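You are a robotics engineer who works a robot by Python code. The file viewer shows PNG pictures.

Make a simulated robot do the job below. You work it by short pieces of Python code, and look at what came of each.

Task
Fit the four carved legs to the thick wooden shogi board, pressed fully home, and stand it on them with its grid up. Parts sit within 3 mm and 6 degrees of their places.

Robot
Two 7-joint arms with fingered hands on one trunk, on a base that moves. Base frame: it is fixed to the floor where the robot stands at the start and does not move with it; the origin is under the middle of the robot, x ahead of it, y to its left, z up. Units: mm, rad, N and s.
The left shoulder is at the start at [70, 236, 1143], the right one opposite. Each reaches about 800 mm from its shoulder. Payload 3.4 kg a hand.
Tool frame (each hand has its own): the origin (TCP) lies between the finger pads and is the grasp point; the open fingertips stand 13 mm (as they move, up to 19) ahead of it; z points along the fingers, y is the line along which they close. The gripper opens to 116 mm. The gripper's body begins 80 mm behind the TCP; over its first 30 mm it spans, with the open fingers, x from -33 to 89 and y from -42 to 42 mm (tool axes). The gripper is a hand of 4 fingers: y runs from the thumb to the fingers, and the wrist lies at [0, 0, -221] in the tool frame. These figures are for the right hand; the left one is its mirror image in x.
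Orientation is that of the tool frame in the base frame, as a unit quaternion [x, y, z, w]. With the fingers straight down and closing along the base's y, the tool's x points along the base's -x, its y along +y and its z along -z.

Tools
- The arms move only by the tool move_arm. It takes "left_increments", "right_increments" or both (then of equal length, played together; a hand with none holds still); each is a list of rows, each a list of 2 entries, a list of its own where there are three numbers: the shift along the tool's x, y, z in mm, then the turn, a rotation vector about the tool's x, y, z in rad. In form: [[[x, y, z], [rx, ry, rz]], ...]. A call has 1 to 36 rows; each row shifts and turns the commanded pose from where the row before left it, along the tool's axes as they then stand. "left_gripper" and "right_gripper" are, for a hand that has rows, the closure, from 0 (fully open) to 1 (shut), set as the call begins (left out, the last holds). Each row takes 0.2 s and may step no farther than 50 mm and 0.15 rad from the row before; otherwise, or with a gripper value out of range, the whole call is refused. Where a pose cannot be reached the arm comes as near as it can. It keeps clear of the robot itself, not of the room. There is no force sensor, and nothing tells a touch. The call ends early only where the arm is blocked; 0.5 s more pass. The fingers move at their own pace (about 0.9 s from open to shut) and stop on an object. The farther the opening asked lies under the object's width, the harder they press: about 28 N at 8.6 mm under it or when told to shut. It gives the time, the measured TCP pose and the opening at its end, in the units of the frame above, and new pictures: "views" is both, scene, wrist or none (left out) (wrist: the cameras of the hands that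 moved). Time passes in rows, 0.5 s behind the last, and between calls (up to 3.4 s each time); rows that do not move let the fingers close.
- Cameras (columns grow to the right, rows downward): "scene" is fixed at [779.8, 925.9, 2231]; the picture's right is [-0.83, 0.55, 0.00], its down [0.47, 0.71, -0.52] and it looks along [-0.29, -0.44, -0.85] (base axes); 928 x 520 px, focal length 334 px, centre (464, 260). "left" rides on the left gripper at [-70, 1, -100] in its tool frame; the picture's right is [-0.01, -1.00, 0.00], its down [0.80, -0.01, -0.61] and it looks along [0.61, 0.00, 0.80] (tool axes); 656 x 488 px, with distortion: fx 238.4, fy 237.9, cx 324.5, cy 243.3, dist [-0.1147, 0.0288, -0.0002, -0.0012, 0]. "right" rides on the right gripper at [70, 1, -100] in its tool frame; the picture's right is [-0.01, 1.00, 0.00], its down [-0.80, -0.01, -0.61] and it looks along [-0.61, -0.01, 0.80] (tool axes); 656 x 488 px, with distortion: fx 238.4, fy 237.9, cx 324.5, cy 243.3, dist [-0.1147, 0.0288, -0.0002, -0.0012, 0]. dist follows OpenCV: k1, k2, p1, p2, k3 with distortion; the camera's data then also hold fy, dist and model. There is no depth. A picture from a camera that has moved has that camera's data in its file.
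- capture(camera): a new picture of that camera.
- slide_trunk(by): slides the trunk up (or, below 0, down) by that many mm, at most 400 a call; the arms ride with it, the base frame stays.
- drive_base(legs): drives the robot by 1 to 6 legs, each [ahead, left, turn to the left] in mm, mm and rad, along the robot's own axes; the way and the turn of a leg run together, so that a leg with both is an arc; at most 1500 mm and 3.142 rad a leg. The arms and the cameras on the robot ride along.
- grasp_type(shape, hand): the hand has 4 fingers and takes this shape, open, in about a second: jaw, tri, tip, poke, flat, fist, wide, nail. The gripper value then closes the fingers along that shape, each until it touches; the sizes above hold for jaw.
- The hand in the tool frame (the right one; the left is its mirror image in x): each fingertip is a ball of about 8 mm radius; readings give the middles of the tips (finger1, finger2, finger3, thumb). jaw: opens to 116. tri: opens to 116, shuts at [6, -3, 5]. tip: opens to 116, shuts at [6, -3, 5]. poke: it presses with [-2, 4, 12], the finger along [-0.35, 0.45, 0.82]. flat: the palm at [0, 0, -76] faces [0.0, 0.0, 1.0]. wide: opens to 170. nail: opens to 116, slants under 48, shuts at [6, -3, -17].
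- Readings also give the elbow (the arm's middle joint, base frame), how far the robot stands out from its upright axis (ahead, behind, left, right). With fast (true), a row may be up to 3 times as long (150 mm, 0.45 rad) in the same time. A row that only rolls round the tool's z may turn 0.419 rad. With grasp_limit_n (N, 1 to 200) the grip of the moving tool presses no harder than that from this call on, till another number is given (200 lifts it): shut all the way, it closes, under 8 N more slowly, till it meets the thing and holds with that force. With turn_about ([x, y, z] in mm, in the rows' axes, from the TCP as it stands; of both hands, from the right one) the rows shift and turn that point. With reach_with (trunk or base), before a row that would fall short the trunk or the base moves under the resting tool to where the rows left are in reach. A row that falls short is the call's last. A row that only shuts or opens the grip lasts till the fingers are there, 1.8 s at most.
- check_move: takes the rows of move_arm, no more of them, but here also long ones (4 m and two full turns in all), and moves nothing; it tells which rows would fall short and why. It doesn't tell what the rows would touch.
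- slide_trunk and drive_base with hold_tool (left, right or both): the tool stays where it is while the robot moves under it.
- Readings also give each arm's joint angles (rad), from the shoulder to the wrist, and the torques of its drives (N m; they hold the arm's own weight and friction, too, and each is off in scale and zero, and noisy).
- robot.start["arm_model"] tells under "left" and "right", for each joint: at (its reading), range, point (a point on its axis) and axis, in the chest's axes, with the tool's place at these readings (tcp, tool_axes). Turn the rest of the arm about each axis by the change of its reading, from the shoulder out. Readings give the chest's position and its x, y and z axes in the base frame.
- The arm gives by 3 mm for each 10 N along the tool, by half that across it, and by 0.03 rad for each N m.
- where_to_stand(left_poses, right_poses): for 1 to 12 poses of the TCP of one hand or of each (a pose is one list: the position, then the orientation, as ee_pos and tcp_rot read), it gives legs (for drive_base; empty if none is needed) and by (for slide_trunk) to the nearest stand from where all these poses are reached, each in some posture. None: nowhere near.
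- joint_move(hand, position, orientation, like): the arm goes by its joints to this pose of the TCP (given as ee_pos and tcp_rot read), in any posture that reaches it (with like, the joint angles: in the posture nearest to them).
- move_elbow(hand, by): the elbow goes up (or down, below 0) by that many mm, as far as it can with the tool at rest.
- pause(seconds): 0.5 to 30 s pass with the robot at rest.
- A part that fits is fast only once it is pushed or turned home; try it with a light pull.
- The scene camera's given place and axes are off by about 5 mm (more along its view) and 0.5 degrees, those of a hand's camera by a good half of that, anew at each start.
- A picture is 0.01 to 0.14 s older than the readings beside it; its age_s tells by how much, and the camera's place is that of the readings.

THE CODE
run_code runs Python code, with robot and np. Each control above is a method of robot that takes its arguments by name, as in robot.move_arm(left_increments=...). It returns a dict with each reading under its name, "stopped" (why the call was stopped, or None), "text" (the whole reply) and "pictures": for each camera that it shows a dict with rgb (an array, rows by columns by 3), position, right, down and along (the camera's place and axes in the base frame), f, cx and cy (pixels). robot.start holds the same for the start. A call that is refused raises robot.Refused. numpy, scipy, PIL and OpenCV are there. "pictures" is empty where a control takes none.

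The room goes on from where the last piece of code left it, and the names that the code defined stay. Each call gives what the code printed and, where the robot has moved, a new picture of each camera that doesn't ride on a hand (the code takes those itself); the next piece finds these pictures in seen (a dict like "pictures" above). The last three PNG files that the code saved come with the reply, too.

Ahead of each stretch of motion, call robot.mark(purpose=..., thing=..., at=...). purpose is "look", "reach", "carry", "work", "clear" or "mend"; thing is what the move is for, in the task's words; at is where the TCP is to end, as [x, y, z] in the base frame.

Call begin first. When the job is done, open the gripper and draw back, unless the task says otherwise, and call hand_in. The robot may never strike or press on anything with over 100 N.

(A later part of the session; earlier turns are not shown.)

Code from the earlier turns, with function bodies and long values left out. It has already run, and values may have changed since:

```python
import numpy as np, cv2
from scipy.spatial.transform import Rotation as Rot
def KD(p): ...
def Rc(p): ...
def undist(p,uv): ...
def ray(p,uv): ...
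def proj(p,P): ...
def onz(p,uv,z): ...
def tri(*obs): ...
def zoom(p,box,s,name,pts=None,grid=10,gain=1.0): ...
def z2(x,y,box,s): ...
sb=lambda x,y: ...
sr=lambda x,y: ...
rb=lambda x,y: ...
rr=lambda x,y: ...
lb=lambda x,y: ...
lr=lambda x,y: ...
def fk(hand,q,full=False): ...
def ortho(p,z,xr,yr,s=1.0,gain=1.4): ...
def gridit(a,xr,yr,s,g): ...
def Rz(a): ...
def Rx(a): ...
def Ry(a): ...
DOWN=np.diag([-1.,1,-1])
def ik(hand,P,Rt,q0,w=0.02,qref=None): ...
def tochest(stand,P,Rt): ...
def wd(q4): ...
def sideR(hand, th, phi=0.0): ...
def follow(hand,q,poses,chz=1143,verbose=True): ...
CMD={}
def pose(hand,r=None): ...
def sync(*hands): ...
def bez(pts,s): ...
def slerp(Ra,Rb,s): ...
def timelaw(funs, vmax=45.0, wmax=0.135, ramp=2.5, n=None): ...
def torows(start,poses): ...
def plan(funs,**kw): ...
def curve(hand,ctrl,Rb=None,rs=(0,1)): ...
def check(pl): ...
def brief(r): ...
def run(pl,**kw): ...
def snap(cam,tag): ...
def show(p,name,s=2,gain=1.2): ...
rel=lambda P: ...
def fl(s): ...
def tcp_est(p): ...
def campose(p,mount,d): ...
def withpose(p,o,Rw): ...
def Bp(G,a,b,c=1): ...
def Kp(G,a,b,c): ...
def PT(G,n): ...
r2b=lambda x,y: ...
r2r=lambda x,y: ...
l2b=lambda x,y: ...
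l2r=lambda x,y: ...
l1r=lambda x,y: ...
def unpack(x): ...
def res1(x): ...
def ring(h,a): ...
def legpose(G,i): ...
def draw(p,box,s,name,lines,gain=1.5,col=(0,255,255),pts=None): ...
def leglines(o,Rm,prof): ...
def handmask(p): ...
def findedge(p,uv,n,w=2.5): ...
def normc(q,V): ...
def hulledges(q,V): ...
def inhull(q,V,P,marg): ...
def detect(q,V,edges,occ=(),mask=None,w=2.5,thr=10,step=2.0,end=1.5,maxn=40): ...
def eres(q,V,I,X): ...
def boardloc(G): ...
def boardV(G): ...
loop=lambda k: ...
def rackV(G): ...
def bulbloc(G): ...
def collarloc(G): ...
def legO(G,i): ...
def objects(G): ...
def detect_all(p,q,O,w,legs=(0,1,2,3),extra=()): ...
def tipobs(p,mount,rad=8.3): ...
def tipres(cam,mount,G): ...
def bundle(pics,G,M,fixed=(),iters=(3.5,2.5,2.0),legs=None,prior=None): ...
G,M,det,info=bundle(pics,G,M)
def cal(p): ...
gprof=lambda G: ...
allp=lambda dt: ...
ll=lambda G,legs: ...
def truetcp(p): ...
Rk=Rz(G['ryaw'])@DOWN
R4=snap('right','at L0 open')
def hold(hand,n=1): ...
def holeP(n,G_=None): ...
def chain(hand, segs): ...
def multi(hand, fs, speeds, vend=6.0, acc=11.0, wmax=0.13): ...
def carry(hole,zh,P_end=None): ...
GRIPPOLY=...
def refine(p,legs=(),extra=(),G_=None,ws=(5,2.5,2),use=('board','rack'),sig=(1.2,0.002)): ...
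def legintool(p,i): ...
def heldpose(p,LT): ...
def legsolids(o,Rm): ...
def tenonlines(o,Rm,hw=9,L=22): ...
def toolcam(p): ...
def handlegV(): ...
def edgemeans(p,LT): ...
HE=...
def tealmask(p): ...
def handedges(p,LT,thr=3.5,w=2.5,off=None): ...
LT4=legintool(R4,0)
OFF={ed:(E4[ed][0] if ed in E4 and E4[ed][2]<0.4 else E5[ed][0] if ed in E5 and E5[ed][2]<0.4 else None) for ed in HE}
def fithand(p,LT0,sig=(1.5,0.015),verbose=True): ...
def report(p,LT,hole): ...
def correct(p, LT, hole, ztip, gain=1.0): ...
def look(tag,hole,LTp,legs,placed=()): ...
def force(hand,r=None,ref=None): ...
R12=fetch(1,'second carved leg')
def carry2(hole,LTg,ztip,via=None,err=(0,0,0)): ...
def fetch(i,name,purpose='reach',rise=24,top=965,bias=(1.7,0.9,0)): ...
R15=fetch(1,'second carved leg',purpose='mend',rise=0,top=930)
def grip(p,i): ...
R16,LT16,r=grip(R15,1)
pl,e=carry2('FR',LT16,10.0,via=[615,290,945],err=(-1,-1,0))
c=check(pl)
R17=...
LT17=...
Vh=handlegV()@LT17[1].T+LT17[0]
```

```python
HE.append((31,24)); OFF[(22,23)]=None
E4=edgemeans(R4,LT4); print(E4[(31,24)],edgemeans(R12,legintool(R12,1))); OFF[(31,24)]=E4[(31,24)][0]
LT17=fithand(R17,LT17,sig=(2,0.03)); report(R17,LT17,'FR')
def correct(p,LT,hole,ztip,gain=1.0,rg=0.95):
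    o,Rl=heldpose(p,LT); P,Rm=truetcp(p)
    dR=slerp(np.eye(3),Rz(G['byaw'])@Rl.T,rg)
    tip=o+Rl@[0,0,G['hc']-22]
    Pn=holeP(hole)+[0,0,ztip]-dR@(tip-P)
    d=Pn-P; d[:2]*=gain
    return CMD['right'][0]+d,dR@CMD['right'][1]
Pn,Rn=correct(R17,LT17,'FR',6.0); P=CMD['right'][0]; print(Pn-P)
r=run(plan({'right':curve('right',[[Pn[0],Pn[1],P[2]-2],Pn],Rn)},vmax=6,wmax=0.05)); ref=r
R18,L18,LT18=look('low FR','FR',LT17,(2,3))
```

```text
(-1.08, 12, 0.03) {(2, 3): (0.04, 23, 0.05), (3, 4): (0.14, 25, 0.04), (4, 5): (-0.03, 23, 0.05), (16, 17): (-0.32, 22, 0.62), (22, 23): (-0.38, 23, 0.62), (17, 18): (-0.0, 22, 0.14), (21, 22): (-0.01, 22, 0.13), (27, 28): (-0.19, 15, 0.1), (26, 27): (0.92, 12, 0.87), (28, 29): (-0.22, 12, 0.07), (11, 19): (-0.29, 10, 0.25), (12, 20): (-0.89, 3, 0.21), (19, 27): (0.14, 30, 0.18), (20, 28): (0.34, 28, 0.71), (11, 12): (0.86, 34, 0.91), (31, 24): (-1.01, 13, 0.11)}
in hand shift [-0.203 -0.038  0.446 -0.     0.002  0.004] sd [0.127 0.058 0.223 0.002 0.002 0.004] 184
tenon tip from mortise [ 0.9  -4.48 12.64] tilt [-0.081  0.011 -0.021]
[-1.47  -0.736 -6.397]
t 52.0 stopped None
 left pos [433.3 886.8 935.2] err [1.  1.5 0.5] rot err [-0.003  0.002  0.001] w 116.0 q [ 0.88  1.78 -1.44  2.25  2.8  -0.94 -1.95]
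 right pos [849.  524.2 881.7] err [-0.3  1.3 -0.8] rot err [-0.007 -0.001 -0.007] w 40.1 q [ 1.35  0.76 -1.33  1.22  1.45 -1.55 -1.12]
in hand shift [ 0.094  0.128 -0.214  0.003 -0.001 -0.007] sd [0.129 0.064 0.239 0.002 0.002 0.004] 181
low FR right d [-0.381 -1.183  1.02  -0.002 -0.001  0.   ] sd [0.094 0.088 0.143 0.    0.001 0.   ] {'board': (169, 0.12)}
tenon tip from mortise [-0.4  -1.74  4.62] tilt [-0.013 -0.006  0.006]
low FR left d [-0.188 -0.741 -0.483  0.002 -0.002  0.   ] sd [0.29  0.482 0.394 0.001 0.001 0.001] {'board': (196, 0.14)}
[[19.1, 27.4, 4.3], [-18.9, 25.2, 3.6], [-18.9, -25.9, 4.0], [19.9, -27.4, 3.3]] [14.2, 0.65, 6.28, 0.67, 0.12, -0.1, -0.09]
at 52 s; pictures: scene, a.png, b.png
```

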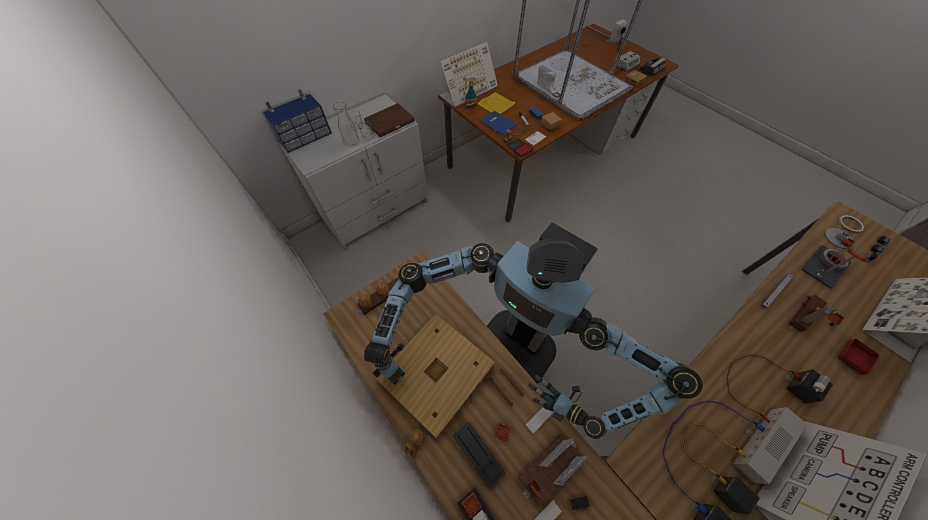

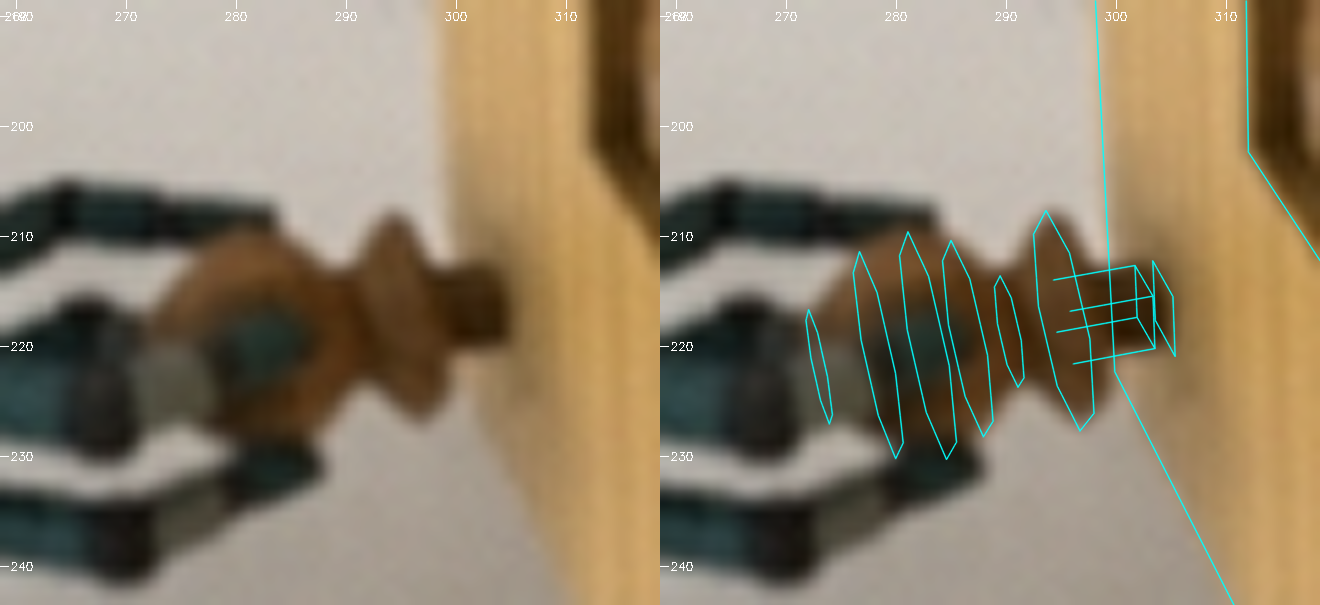

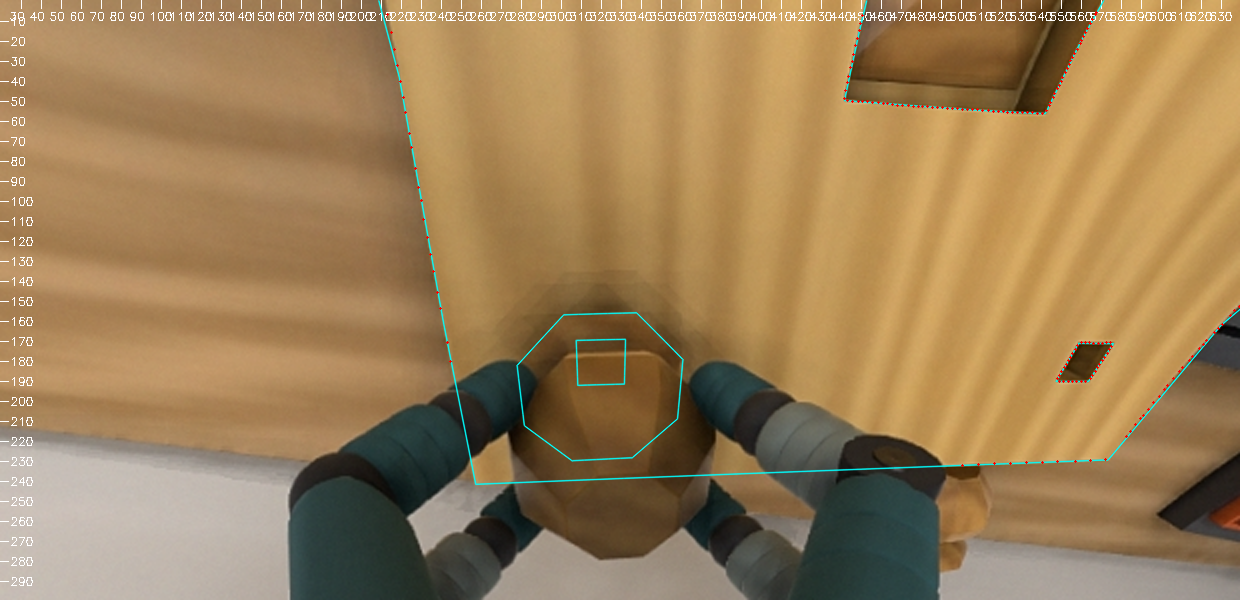

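```python
Pn,Rn=correct(R18,LT18,'FR',-4.0); P=CMD['right'][0]; print(Pn-P)
robot.mark(purpose='work',thing='second carved leg into its mortise',at=[849,523,863])
r=run({'right':[(np.array([Pn[0],Pn[1],P[2]-dz]),Rn) for dz in (0.2,1.5,4.5,P[2]-Pn[2])]})
print('force',force('right',ref=ref).round(1))
R19,L19,LT19=look('in FR','FR',LT18,(2,3))
```

```text
[ 0.443  1.119 -8.613]
t 53.4 stopped None
 left pos [433.2 886.6 935.3] err [0.9 1.3 0.6] rot err [-0.003  0.002  0.001] w 116.0 q [ 0.88  1.78 -1.44  2.25  2.8  -0.94 -1.95]
 right pos [849.6 524.6 874.6] err [-0.2  0.6  0.7] rot err [-0.005  0.    -0.007] w 40.1 q [ 1.33  0.74 -1.33  1.19  1.46 -1.53 -1.13]
force [-0.1  1.3 -1.8]
in hand shift [ 0.009 -0.049  0.066  0.001  0.004 -0.001] sd [0.126 0.066 0.222 0.002 0.002 0.004] 186
in FR right d [-0.279 -1.526  1.042 -0.001 -0.001 -0.001] sd [0.083 0.081 0.137 0.    0.001 0.   ] {'board': (172, 0.11)}
tenon tip from mortise [ 0.07  0.06 -3.99] tilt [-0.     0.004  0.001]
in FR left d [-0.212 -0.81  -0.751  0.002 -0.002  0.001] sd [0.298 0.491 0.4   0.001 0.001 0.001] {'board': (193, 0.15)}
[[19.1, 27.4, 4.3], [-18.9, 25.2, 3.6], [-18.9, -25.9, 4.0], [19.9, -27.4, 3.3]] [13.35, 0.12, 5.92, 1.21, 0.25, 0.24, -0.03]
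at 53 s; pictures: scene, a.png, b.png
```

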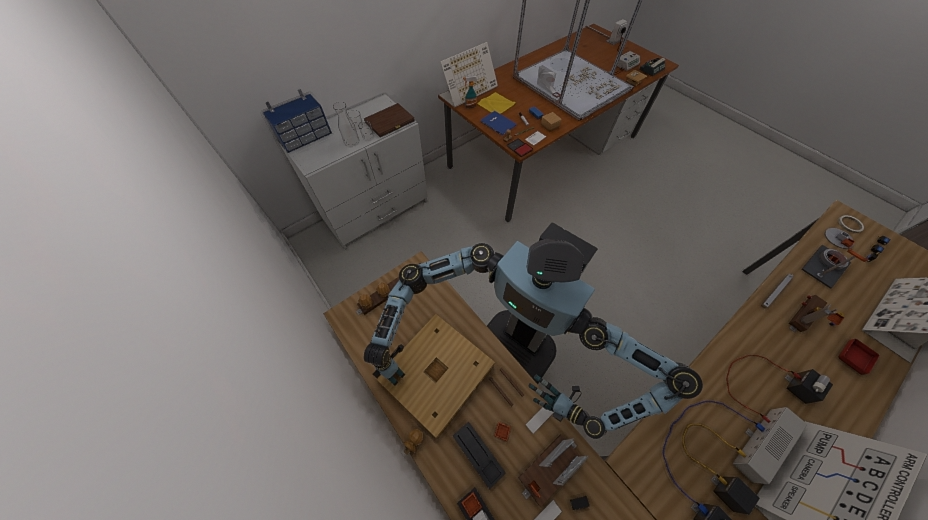

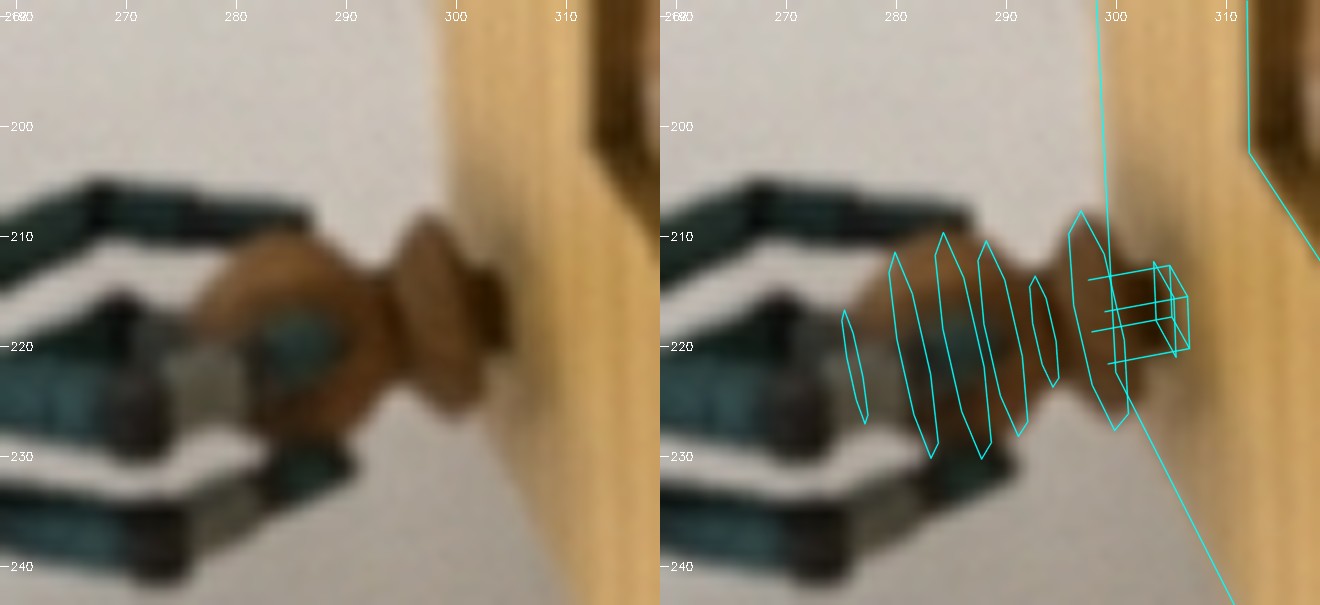

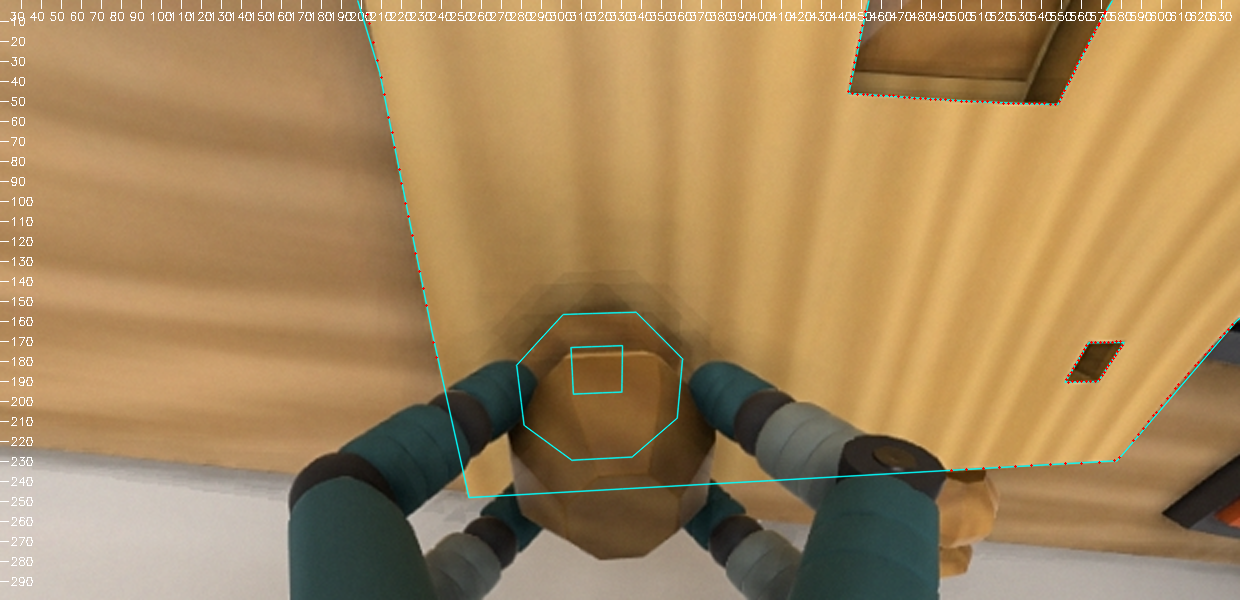

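```python
P,Rm=CMD['right']; Pseat=P-[0,0,12.0]
r=run({'right':[(P-[0,0,dz],Rm) for dz in (3,7,11,15,19,23,26,28)]})
print('force',force('right',ref=ref).round(1))
R20,L20,LT20=look('press FR','FR',LT19,(2,3))
```

```text
t 55.3 stopped None
 left pos [429.7 886.5 935.7] err [-2.6  1.2  1. ] rot err [-0.003 -0.001  0.003] w 116.0 q [ 0.88  1.78 -1.44  2.24  2.8  -0.94 -1.95]
 right pos [849.  523.9 861.9] err [-0.8 -0.1 16. ] rot err [ 0.005 -0.01  -0.005] w 40.0 q [ 1.3   0.74 -1.32  1.17  1.44 -1.49 -1.15]
force [ -1.    3.  -29.9]
in hand shift [-0.118 -0.298 -1.951  0.005  0.001 -0.009] sd [0.137 0.077 0.222 0.002 0.002 0.004] 176
press FR right d [-0.089 -0.485  0.3   -0.002 -0.001 -0.   ] sd [0.072 0.08  0.132 0.    0.001 0.   ] {'board': (171, 0.12)}
tenon tip from mortise [  0.44   0.2  -15.81] tilt [-0.    -0.008  0.011]
press FR left d [ 0.131 -0.835 -0.742  0.001 -0.     0.001] sd [0.304 0.495 0.403 0.001 0.001 0.001] {'board': (195, 0.13)}
[[19.2, 25.9, 4.3], [-18.9, 25.2, 3.6], [-18.9, -25.9, 4.0], [19.9, -26.0, 2.5]] [-1.31, -1.33, -2.31, -0.05, 0.18, -0.11, -0.02]
at 55 s; pictures: scene, a.png, b.png
```

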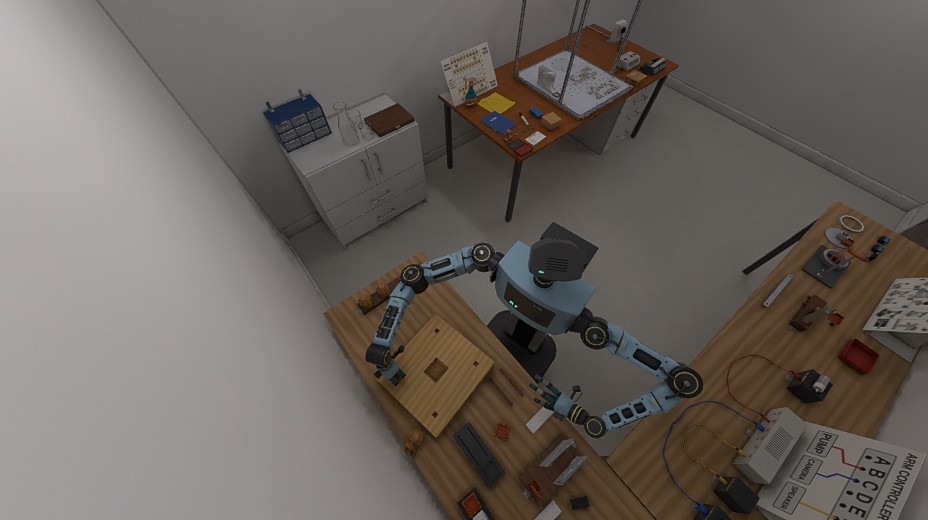

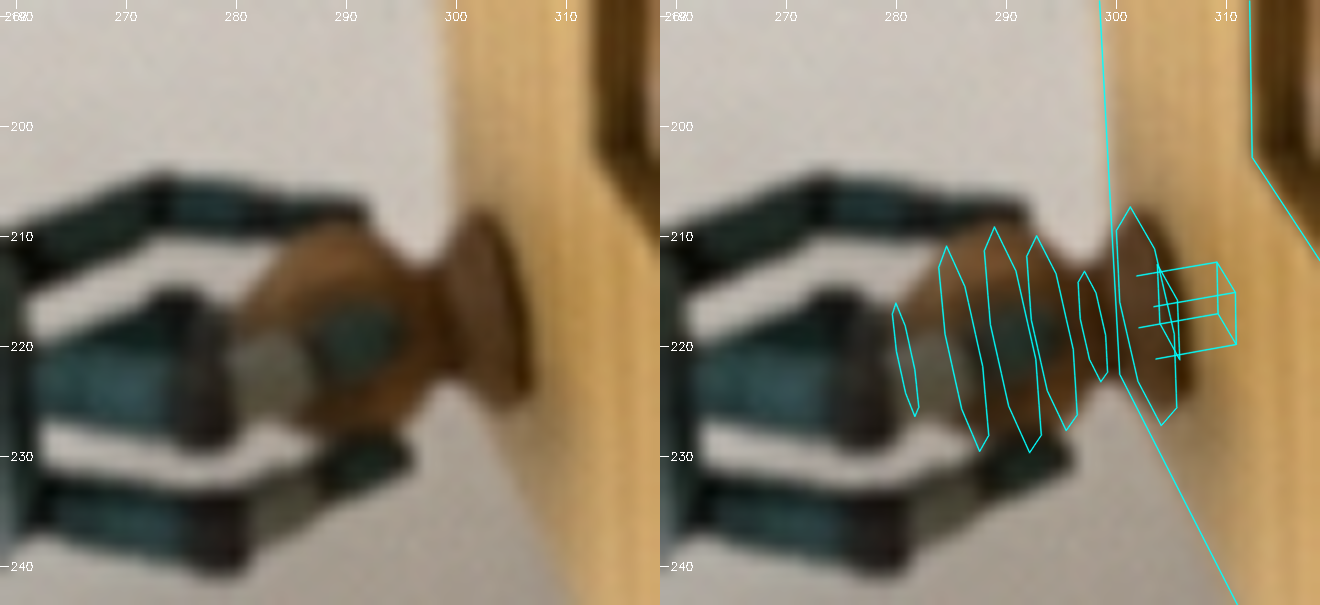

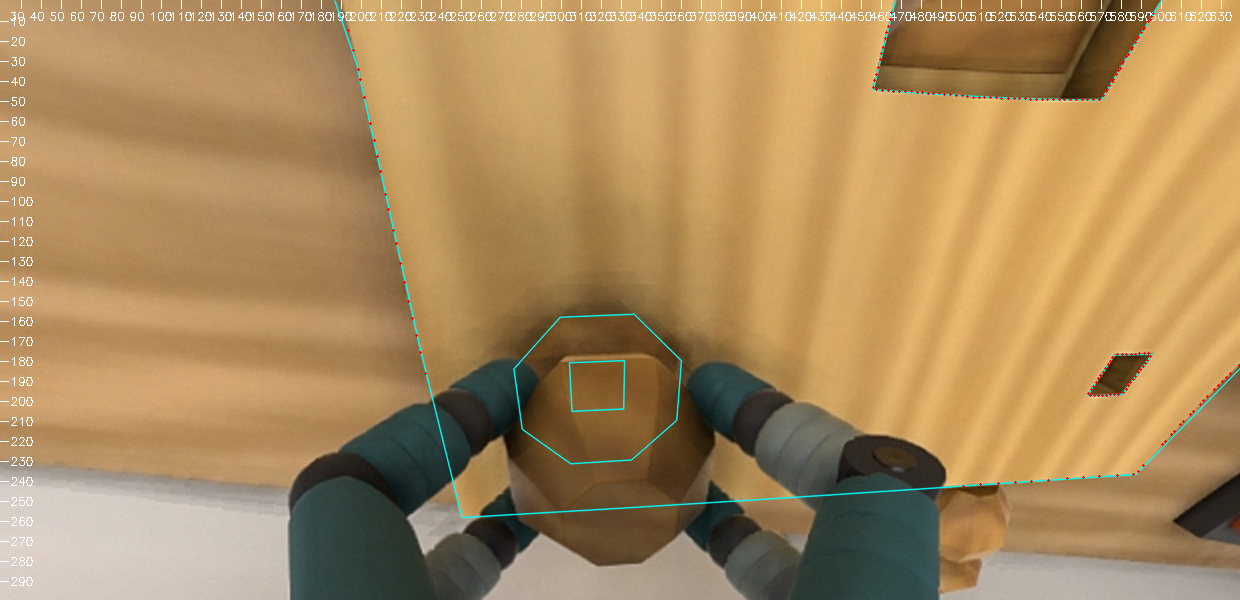

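```python
P,Rm=CMD['right']
r=run({'right':[(P+[0,0,dz],Rm) for dz in (5,11,16,18.5)]})
print('force',force('right',ref=ref).round(1))
R21,L21,LT21=look('pull FR','FR',LT20,(2,3))
```

```text
t 56.7 stopped None
 left pos [433.9 885.8 935. ] err [1.6 0.5 0.3] rot err [-0.     0.002  0.003] w 116.0 q [ 0.88  1.79 -1.44  2.25  2.81 -0.94 -1.95]
 right pos [849.6 524.5 862.1] err [-0.2  0.5 -2.3] rot err [ 0.005  0.005 -0.   ] w 40.2 q [ 1.34  0.75 -1.37  1.19  1.49 -1.5  -1.14]
force [ 1.8 -0.3  7.6]
in hand shift [ 0.188 -0.2    1.089  0.009 -0.01   0.006] sd [0.131 0.069 0.222 0.002 0.002 0.004] 178
pull FR right d [-0.383 -1.287  0.024 -0.    -0.001 -0.003] sd [0.074 0.076 0.13  0.    0.001 0.   ] {'board': (172, 0.11)}
tenon tip from mortise [  0.14  -0.14 -15.8 ] tilt [-0.003 -0.005  0.005]
pull FR left d [-1.209 -0.704 -0.736  0.    -0.    -0.001] sd [0.308 0.511 0.421 0.001 0.001 0.001] {'board': (186, 0.15)}
[[19.2, 25.9, 4.3], [-18.7, 23.6, 3.3], [-18.9, -25.9, 4.0], [19.9, -26.0, 2.5]] [18.64, 1.36, 8.41, 1.37, -0.33, 0.56, 0.07]
at 57 s; pictures: scene, a.png, b.png
```

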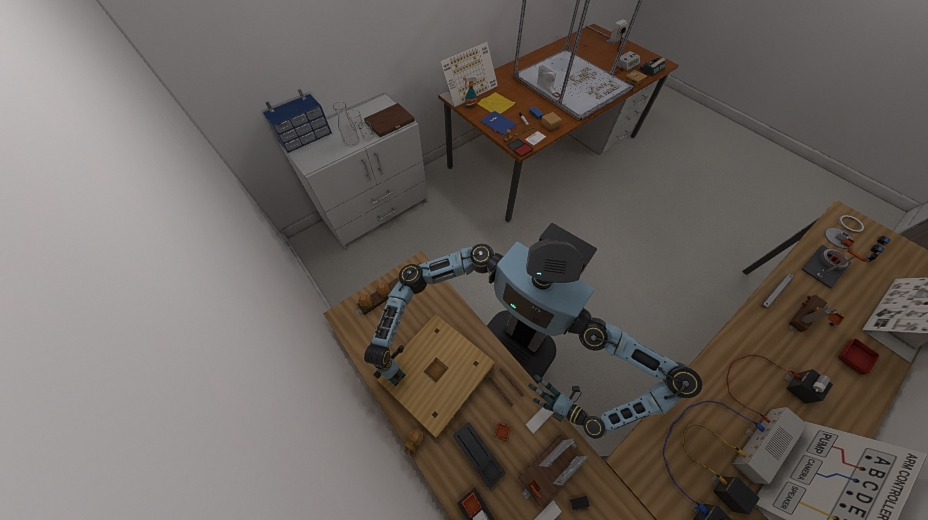

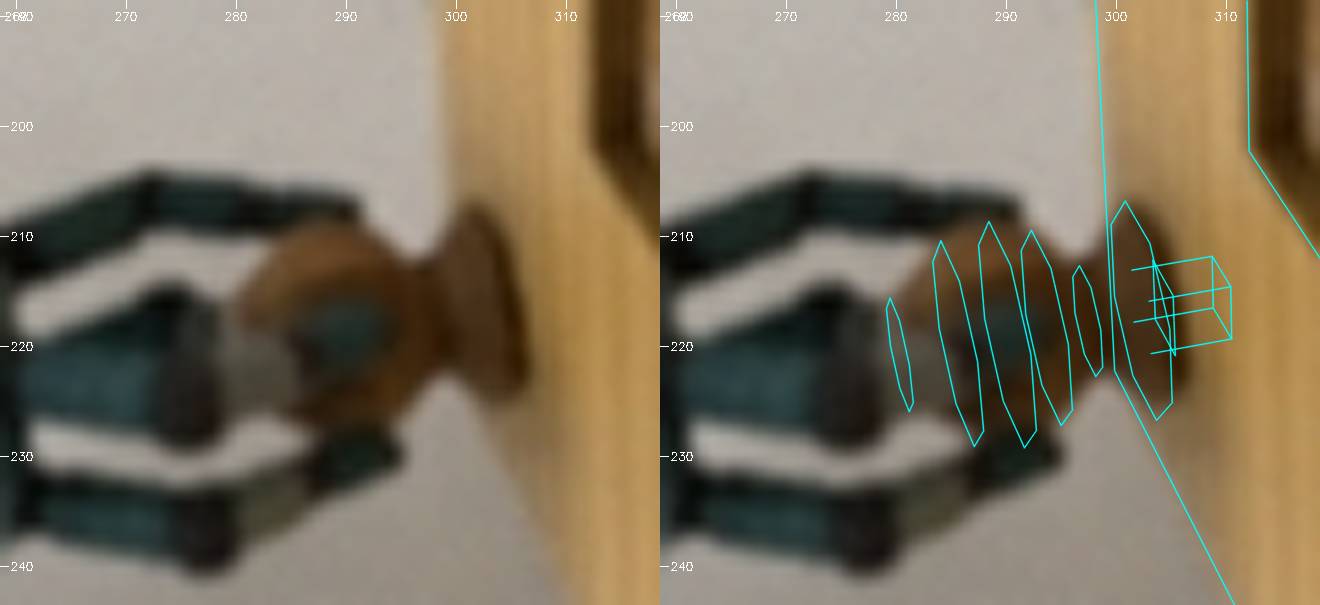

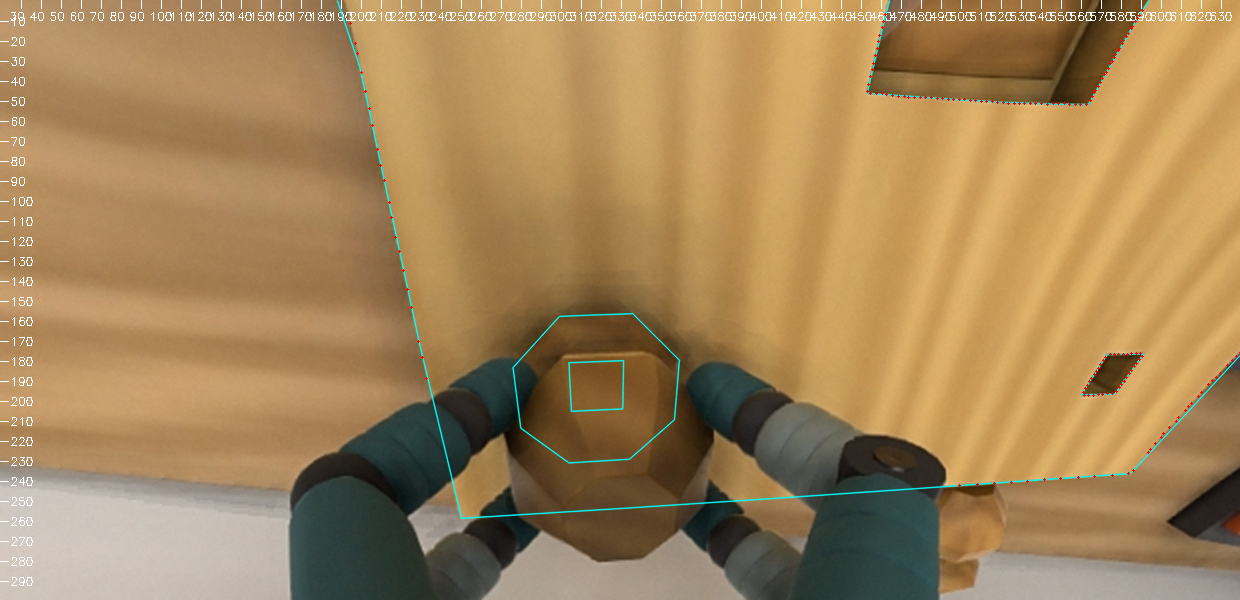

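```python
def release(name):
    P,Rm=CMD['right']; robot.mark(purpose='clear',thing=name,at=(P-[0,0,3]).round().tolist())
    r=run({'right':[(P-[0,0,3],Rm)]*3},right_gripper=0.3)
    print(r['right_fingertips']); return r
r=release('second carved leg')
HG=50.0
if r['right_width']>70:
    R22=fetch(2,'third carved leg',rise=26,top=950,bias=(1.0,0,0))
    L22=snap('left','after FR'); zoom(L22,(245,60,375,320),5,'b.png',gain=1.6)
```

```text
t 57.9 stopped None
 left pos [433.5 886.1 934.6] err [ 1.2  0.8 -0.1] rot err [-0.     0.002  0.003] w 116.0 q [ 0.88  1.79 -1.44  2.25  2.81 -0.94 -1.95]
 right pos [849.8 525.4 862.2] err [0.  1.4 0.8] rot err [-0.005  0.    -0.007] w 80.1 q [ 1.34  0.74 -1.37  1.18  1.48 -1.5  -1.14]
[[19.1, 49.1, 3.8], [-18.4, 47.9, 4.4], [-18.7, -49.1, 5.1], [18.6, -49.6, 4.5]]
[[850. 850. 847. 838. 825. 811. 796. 781. 766. 751. 737. 724. 715. 713. 713. 713.]
 [524. 524. 516. 491. 455. 414. 372. 331. 289. 248. 207. 170. 146. 139. 139. 139.]
 [870. 886. 902. 916. 925. 931. 934. 934. 932. 926. 917. 901. 880. 859. 842. 833.]]
every row is in reach
right fingertips at the last pose, as now bent (base frame): [[688.0, 187.0, 831.0], [726.0, 190.0, 831.0], [734.0, 92.0, 830.0], [696.0, 89.0, 831.0]]
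t 62.2 stopped None
 left pos [433.8 885.3 934.7] err [ 1.5  0.  -0. ] rot err [-0.     0.002  0.003] w 116.0 q [ 0.89  1.79 -1.43  2.26  2.81 -0.95 -1.93]
 right pos [710.4 138.2 834.6] err [-2.5 -1.2  1.6] rot err [-0.004  0.002 -0.006] w 81.9 q [ 1.1   1.76 -1.44  1.54  1.66 -1.24 -1.57]
at L2 open right d [-0.473 -1.183 -0.397 -0.001 -0.001 -0.001] sd [0.083 0.041 0.108 0.001 0.001 0.   ] {'board': (44, 0.08), 'bulb2': (87, 0.13), 'col2': (55, 0.08), 'bulb3': (34, 0.25), 'col3': (26, 0.54)}
leg in tool [-2.455  2.426 50.151] [-0.005 -0.    -0.007]
at 62 s; pictures: scene, a.png, b.png
```

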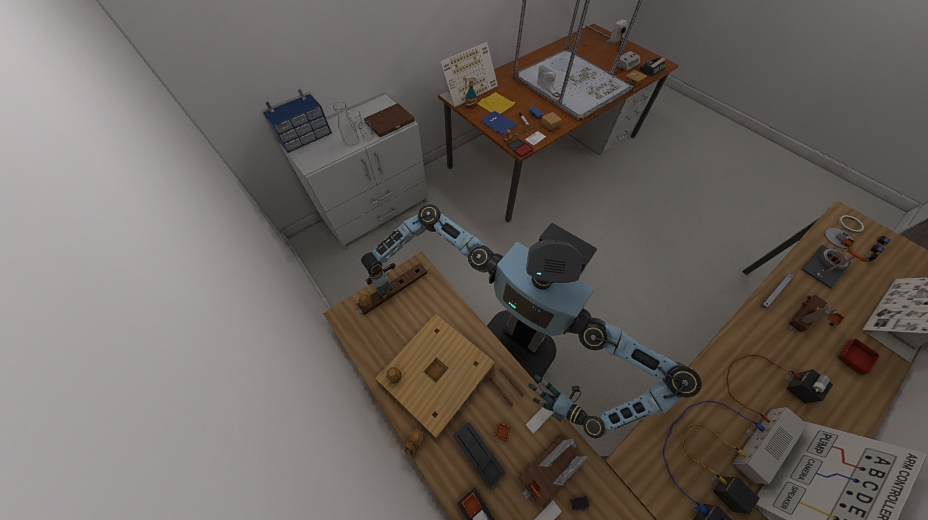

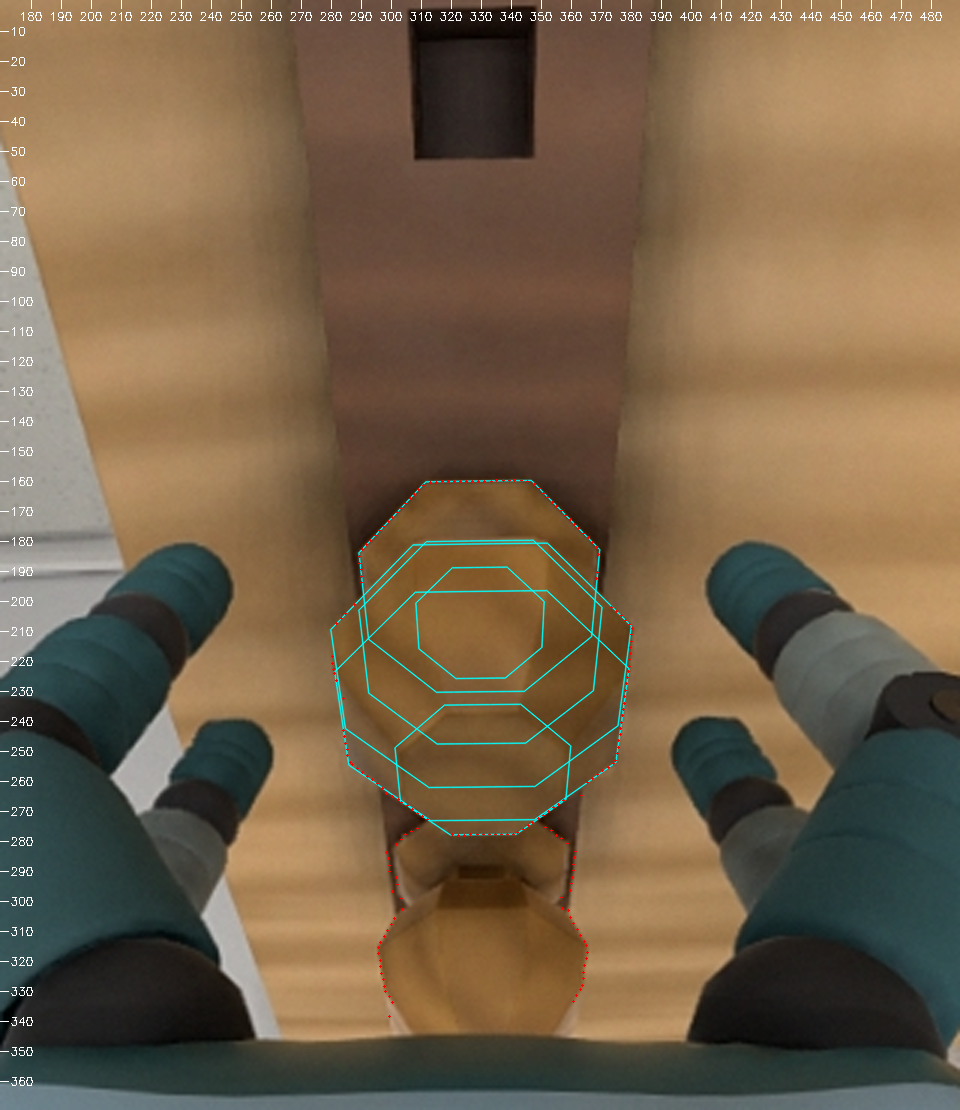

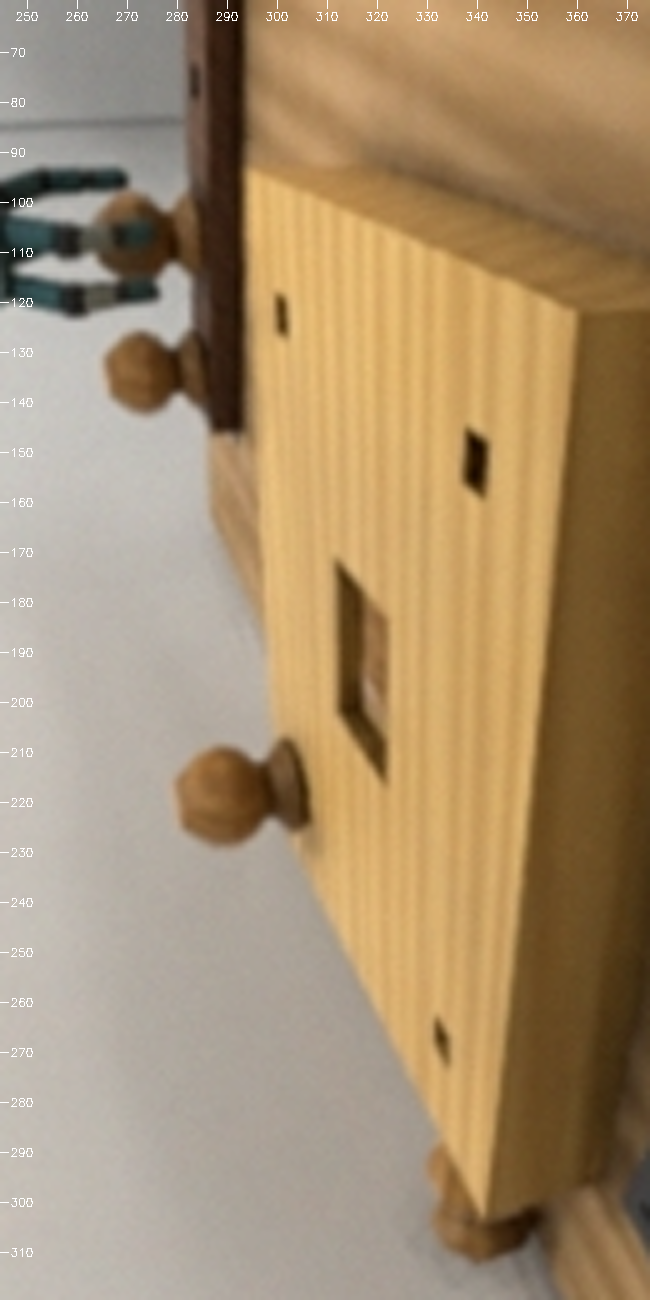

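```python
def centre(p,i,hg=50.8):
    t,Rl=legintool(p,i); P,Rm=CMD['right']; Pt,Rt=truetcp(p)
    Pn=P+Rt@(t-[0,0,hg]); Rn=slerp(np.eye(3),Rk@Rt.T,0.7)@Rm
    return Pn,Rn
def grip2(p,i):
    Pn,Rn=centre(p,i)
    r=run({'right':[(Pn,Rn)]*8},right_gripper=1.0); print(r['right_fingertips'])
    g=snap('right','L%d gripped'%i); g['poly']=GRIPPOLY
    LTg=(np.array([0,0,50.8]),DOWN.copy())
    for k in range(3): LTg=fithand(g,LTg,verbose=k==2)
    print('leg in tool',LTg[0],Rot.from_matrix(LTg[1]@DOWN).as_rotvec())
    Vh=handlegV()@LTg[1].T+LTg[0]
    draw(toolcam(g),(220,130,430,310),5,'a.png',[Vh[list(e)] for e in HE])
    return g,LTg,r
R23,LT23,r=grip2(R22,2)
```

```text
t 64.4 stopped None
 left pos [433.8 885.3 934.7] err [ 1.5  0.  -0. ] rot err [-0.     0.002  0.003] w 116.0 q [ 0.89  1.79 -1.43  2.26  2.81 -0.95 -1.93]
 right pos [713.  141.8 835.7] err [-2.1 -0.2  2.1] rot err [-0.002  0.004 -0.002] w 37.5 q [ 1.11  1.74 -1.43  1.53  1.67 -1.26 -1.58]
[[19.4, 26.2, 3.7], [-18.9, 26.1, 3.6], [-18.9, -25.5, 3.8], [20.2, -24.7, 4.6]]
in hand shift [-0.    -0.     0.001 -0.     0.     0.   ] sd [0.114 0.049 0.208 0.002 0.002 0.003] 183
leg in tool [ 0.075 -0.339 51.298] [ 0.005 -0.005  0.012]
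at 64 s; pictures: scene, a.png
```

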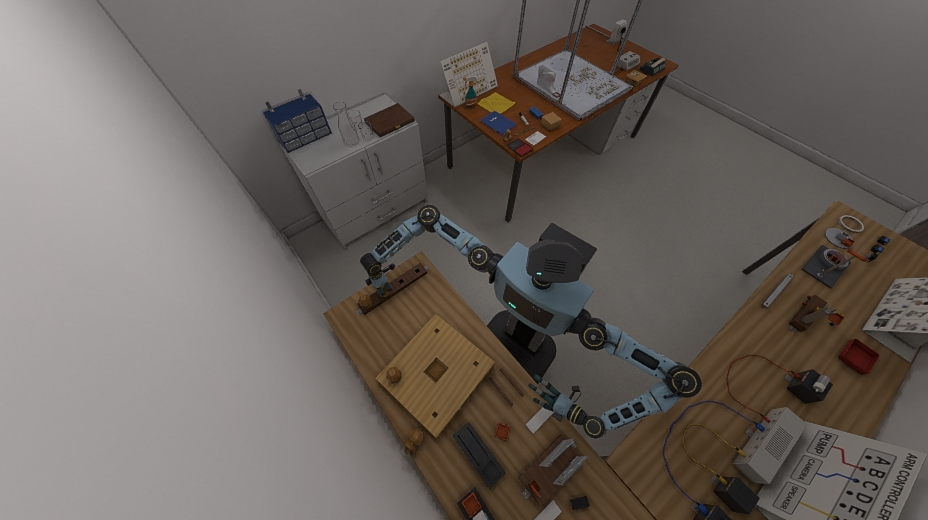

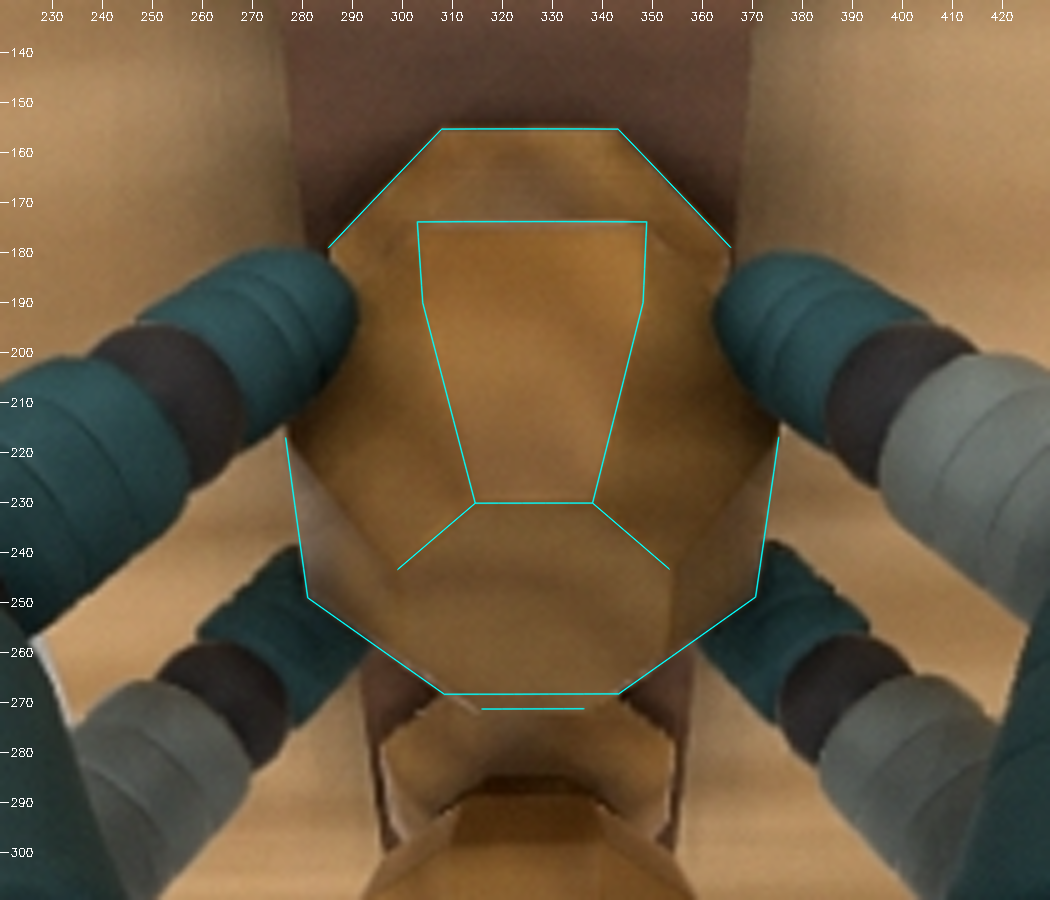

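```python
pl,e=carry2('NL',LT23,10.0,via=[705,300,945],err=(-0.5,-0.5,1.5)); print(np.array([p for p,_ in pl['right']]).round().T)
c=check(pl)
if 'every row is in reach' in c['text']:
    robot.mark(purpose='carry',thing='third carved leg',at=[round(e[0]),round(e[1]),867])
    r=run(pl); ref=r
    R24,L24,LT24=look('hover NL','NL',LT23,(3,),placed=('FR',))
```

```text
[[715. 715. 715. 714. 710. 701. 691. 679. 666. 653. 639. 624. 609. 594. 578. 564. 553. 547. 546.]
 [142. 142. 143. 151. 176. 215. 256. 298. 340. 381. 422. 463. 504. 545. 585. 620. 645. 660. 663.]
 [842. 853. 867. 887. 907. 921. 929. 933. 935. 937. 936. 935. 933. 930. 925. 918. 910. 900. 892.]]
every row is in reach
right fingertips at the last pose, as now bent (base frame): [[521.0, 684.0, 889.0], [557.0, 695.0, 889.0], [572.0, 645.0, 889.0], [534.0, 635.0, 889.0]]
t 69.8 stopped None
 left pos [432.5 887.3 933.9] err [ 0.2  2.  -0.8] rot err [-0.     0.002  0.003] w 116.0 q [ 0.89  1.79 -1.44  2.25  2.8  -0.94 -1.94]
 right pos [546.1 664.4 891.3] err [ 0.4  1.2 -1. ] rot err [ 0.002  0.001 -0.008] w 36.9 q [ 1.25  0.56 -1.38  2.18  1.37 -1.74  0.04]
in hand shift [-0.788 -0.442  1.527 -0.005  0.018 -0.   ] sd [0.114 0.045 0.215 0.002 0.002 0.003] 184
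hover NL right d [-0.369  0.466  0.215 -0.001  0.001 -0.   ] sd [0.061 0.118 0.147 0.001 0.001 0.   ] {'board': (119, 0.1)}
tenon tip from mortise [1.5  1.16 6.29] tilt [ 0.004  0.018 -0.014]
hover NL left d [-0.138 -0.713  0.183 -0.001 -0.002 -0.001] sd [0.321 0.536 0.477 0.001 0.001 0.001] {'board': (143, 0.16)}
[[19.2, 25.2, 4.0], [-18.1, 25.1, 3.6], [-18.9, -25.5, 3.8], [20.5, -23.8, 3.0]] [9.58, -0.23, 5.74, 1.17, 0.03, -0.06, -0.01]
at 70 s; pictures: scene, a.png, b.png
```

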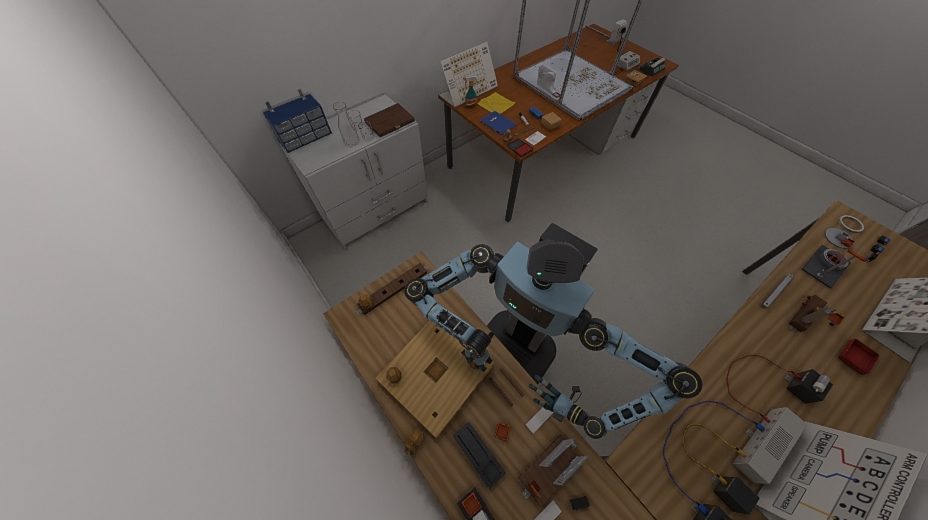

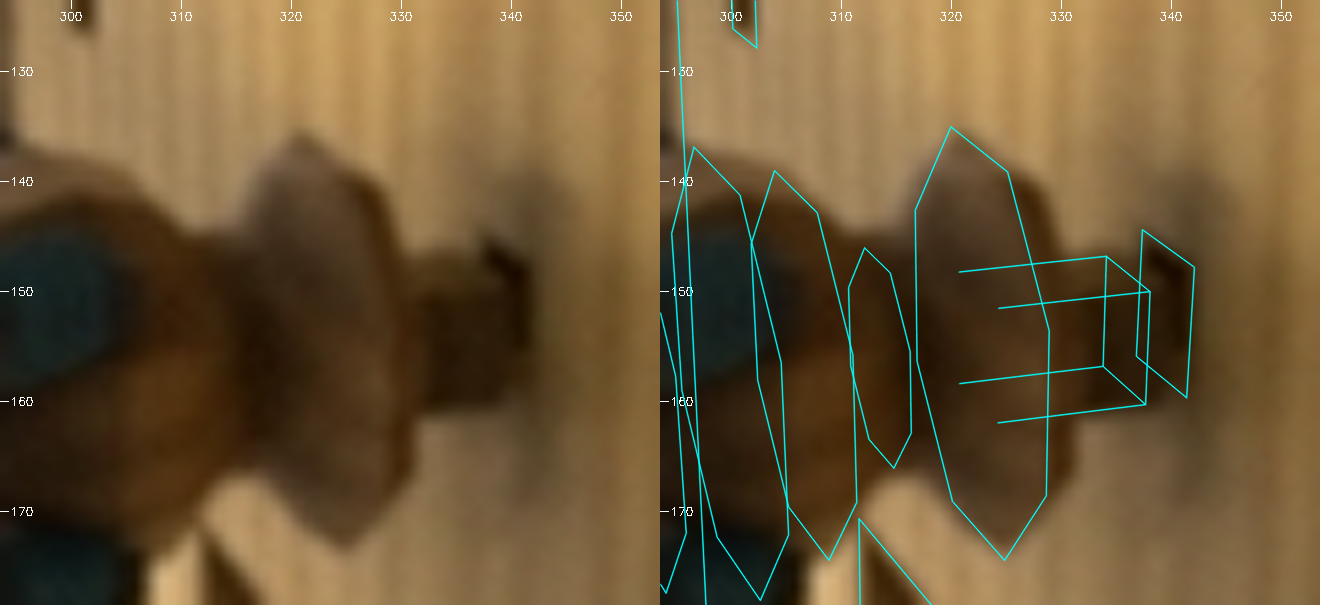

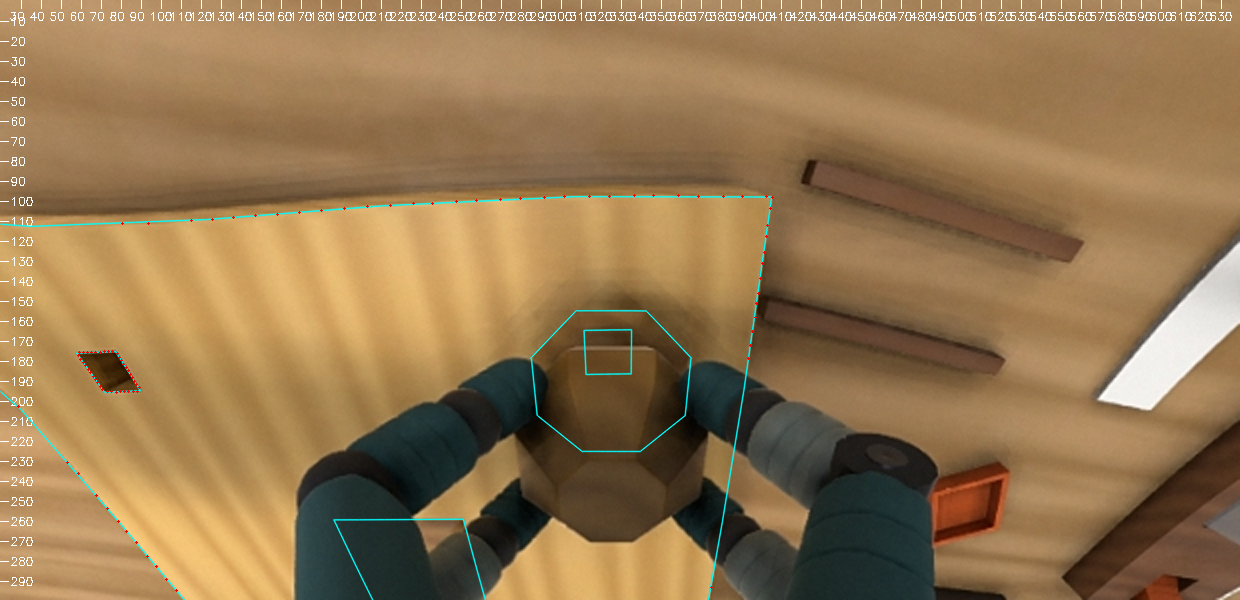

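```python
def feed(p,LT,hole,name,legs,placed):
    Pn,Rn=correct(p,LT,hole,-4.0); P=CMD['right'][0]; print(Pn-P); D_=P[2]-Pn[2]
    h=holeP(hole); robot.mark(purpose='work',thing=name+' into its mortise',at=[round(h[0]),round(h[1]),868])
    r=run({'right':[(np.array([Pn[0],Pn[1],P[2]-dz]),Rn) for dz in (0.5,D_-7.5 if D_>9 else 1.5,D_-4,D_)]})
    print('force',force('right',ref=ref).round(1))
    return look('in '+hole,hole,LT,legs,placed)
R25,L25,LT25=feed(R24,LT24,'NL','third carved leg',(3,),('FR',))
```

```text
[ -2.292  -1.635 -10.288]
t 71.2 stopped None
 left pos [432.3 887.4 933.9] err [ 0.   2.1 -0.8] rot err [-0.006  0.     0.002] w 116.0 q [ 0.89  1.79 -1.44  2.25  2.8  -0.94 -1.94]
 right pos [544.7 663.6 883.3] err [1.3 2.1 1.3] rot err [-0.001  0.002 -0.006] w 36.9 q [ 1.24  0.56 -1.4   2.2   1.32 -1.72  0.04]
force [ 0.7 -2.7 -1.3]
in hand shift [-0.14   0.194  0.259 -0.012  0.004 -0.007] sd [0.122 0.049 0.243 0.002 0.002 0.003] 173
in NL right d [ 0.048 -1.369 -0.666  0.001 -0.     0.001] sd [0.055 0.122 0.15  0.001 0.001 0.   ] {'board': (120, 0.1)}
tenon tip from mortise [-0.42  0.17 -3.44] tilt [0.012 0.004 0.01 ]
in NL left d [ 0.021 -0.432 -0.072  0.001 -0.001 -0.001] sd [0.315 0.525 0.472 0.001 0.001 0.001] {'board': (145, 0.14)}
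[[18.8, 24.1, 3.3], [-18.1, 25.1, 3.6], [-19.4, -25.2, 3.5], [20.5, -23.8, 3.0]] [9.03, 0.75, 5.13, 0.98, -0.01, -0.73, -0.16]
at 71 s; pictures: scene, a.png, b.png
```

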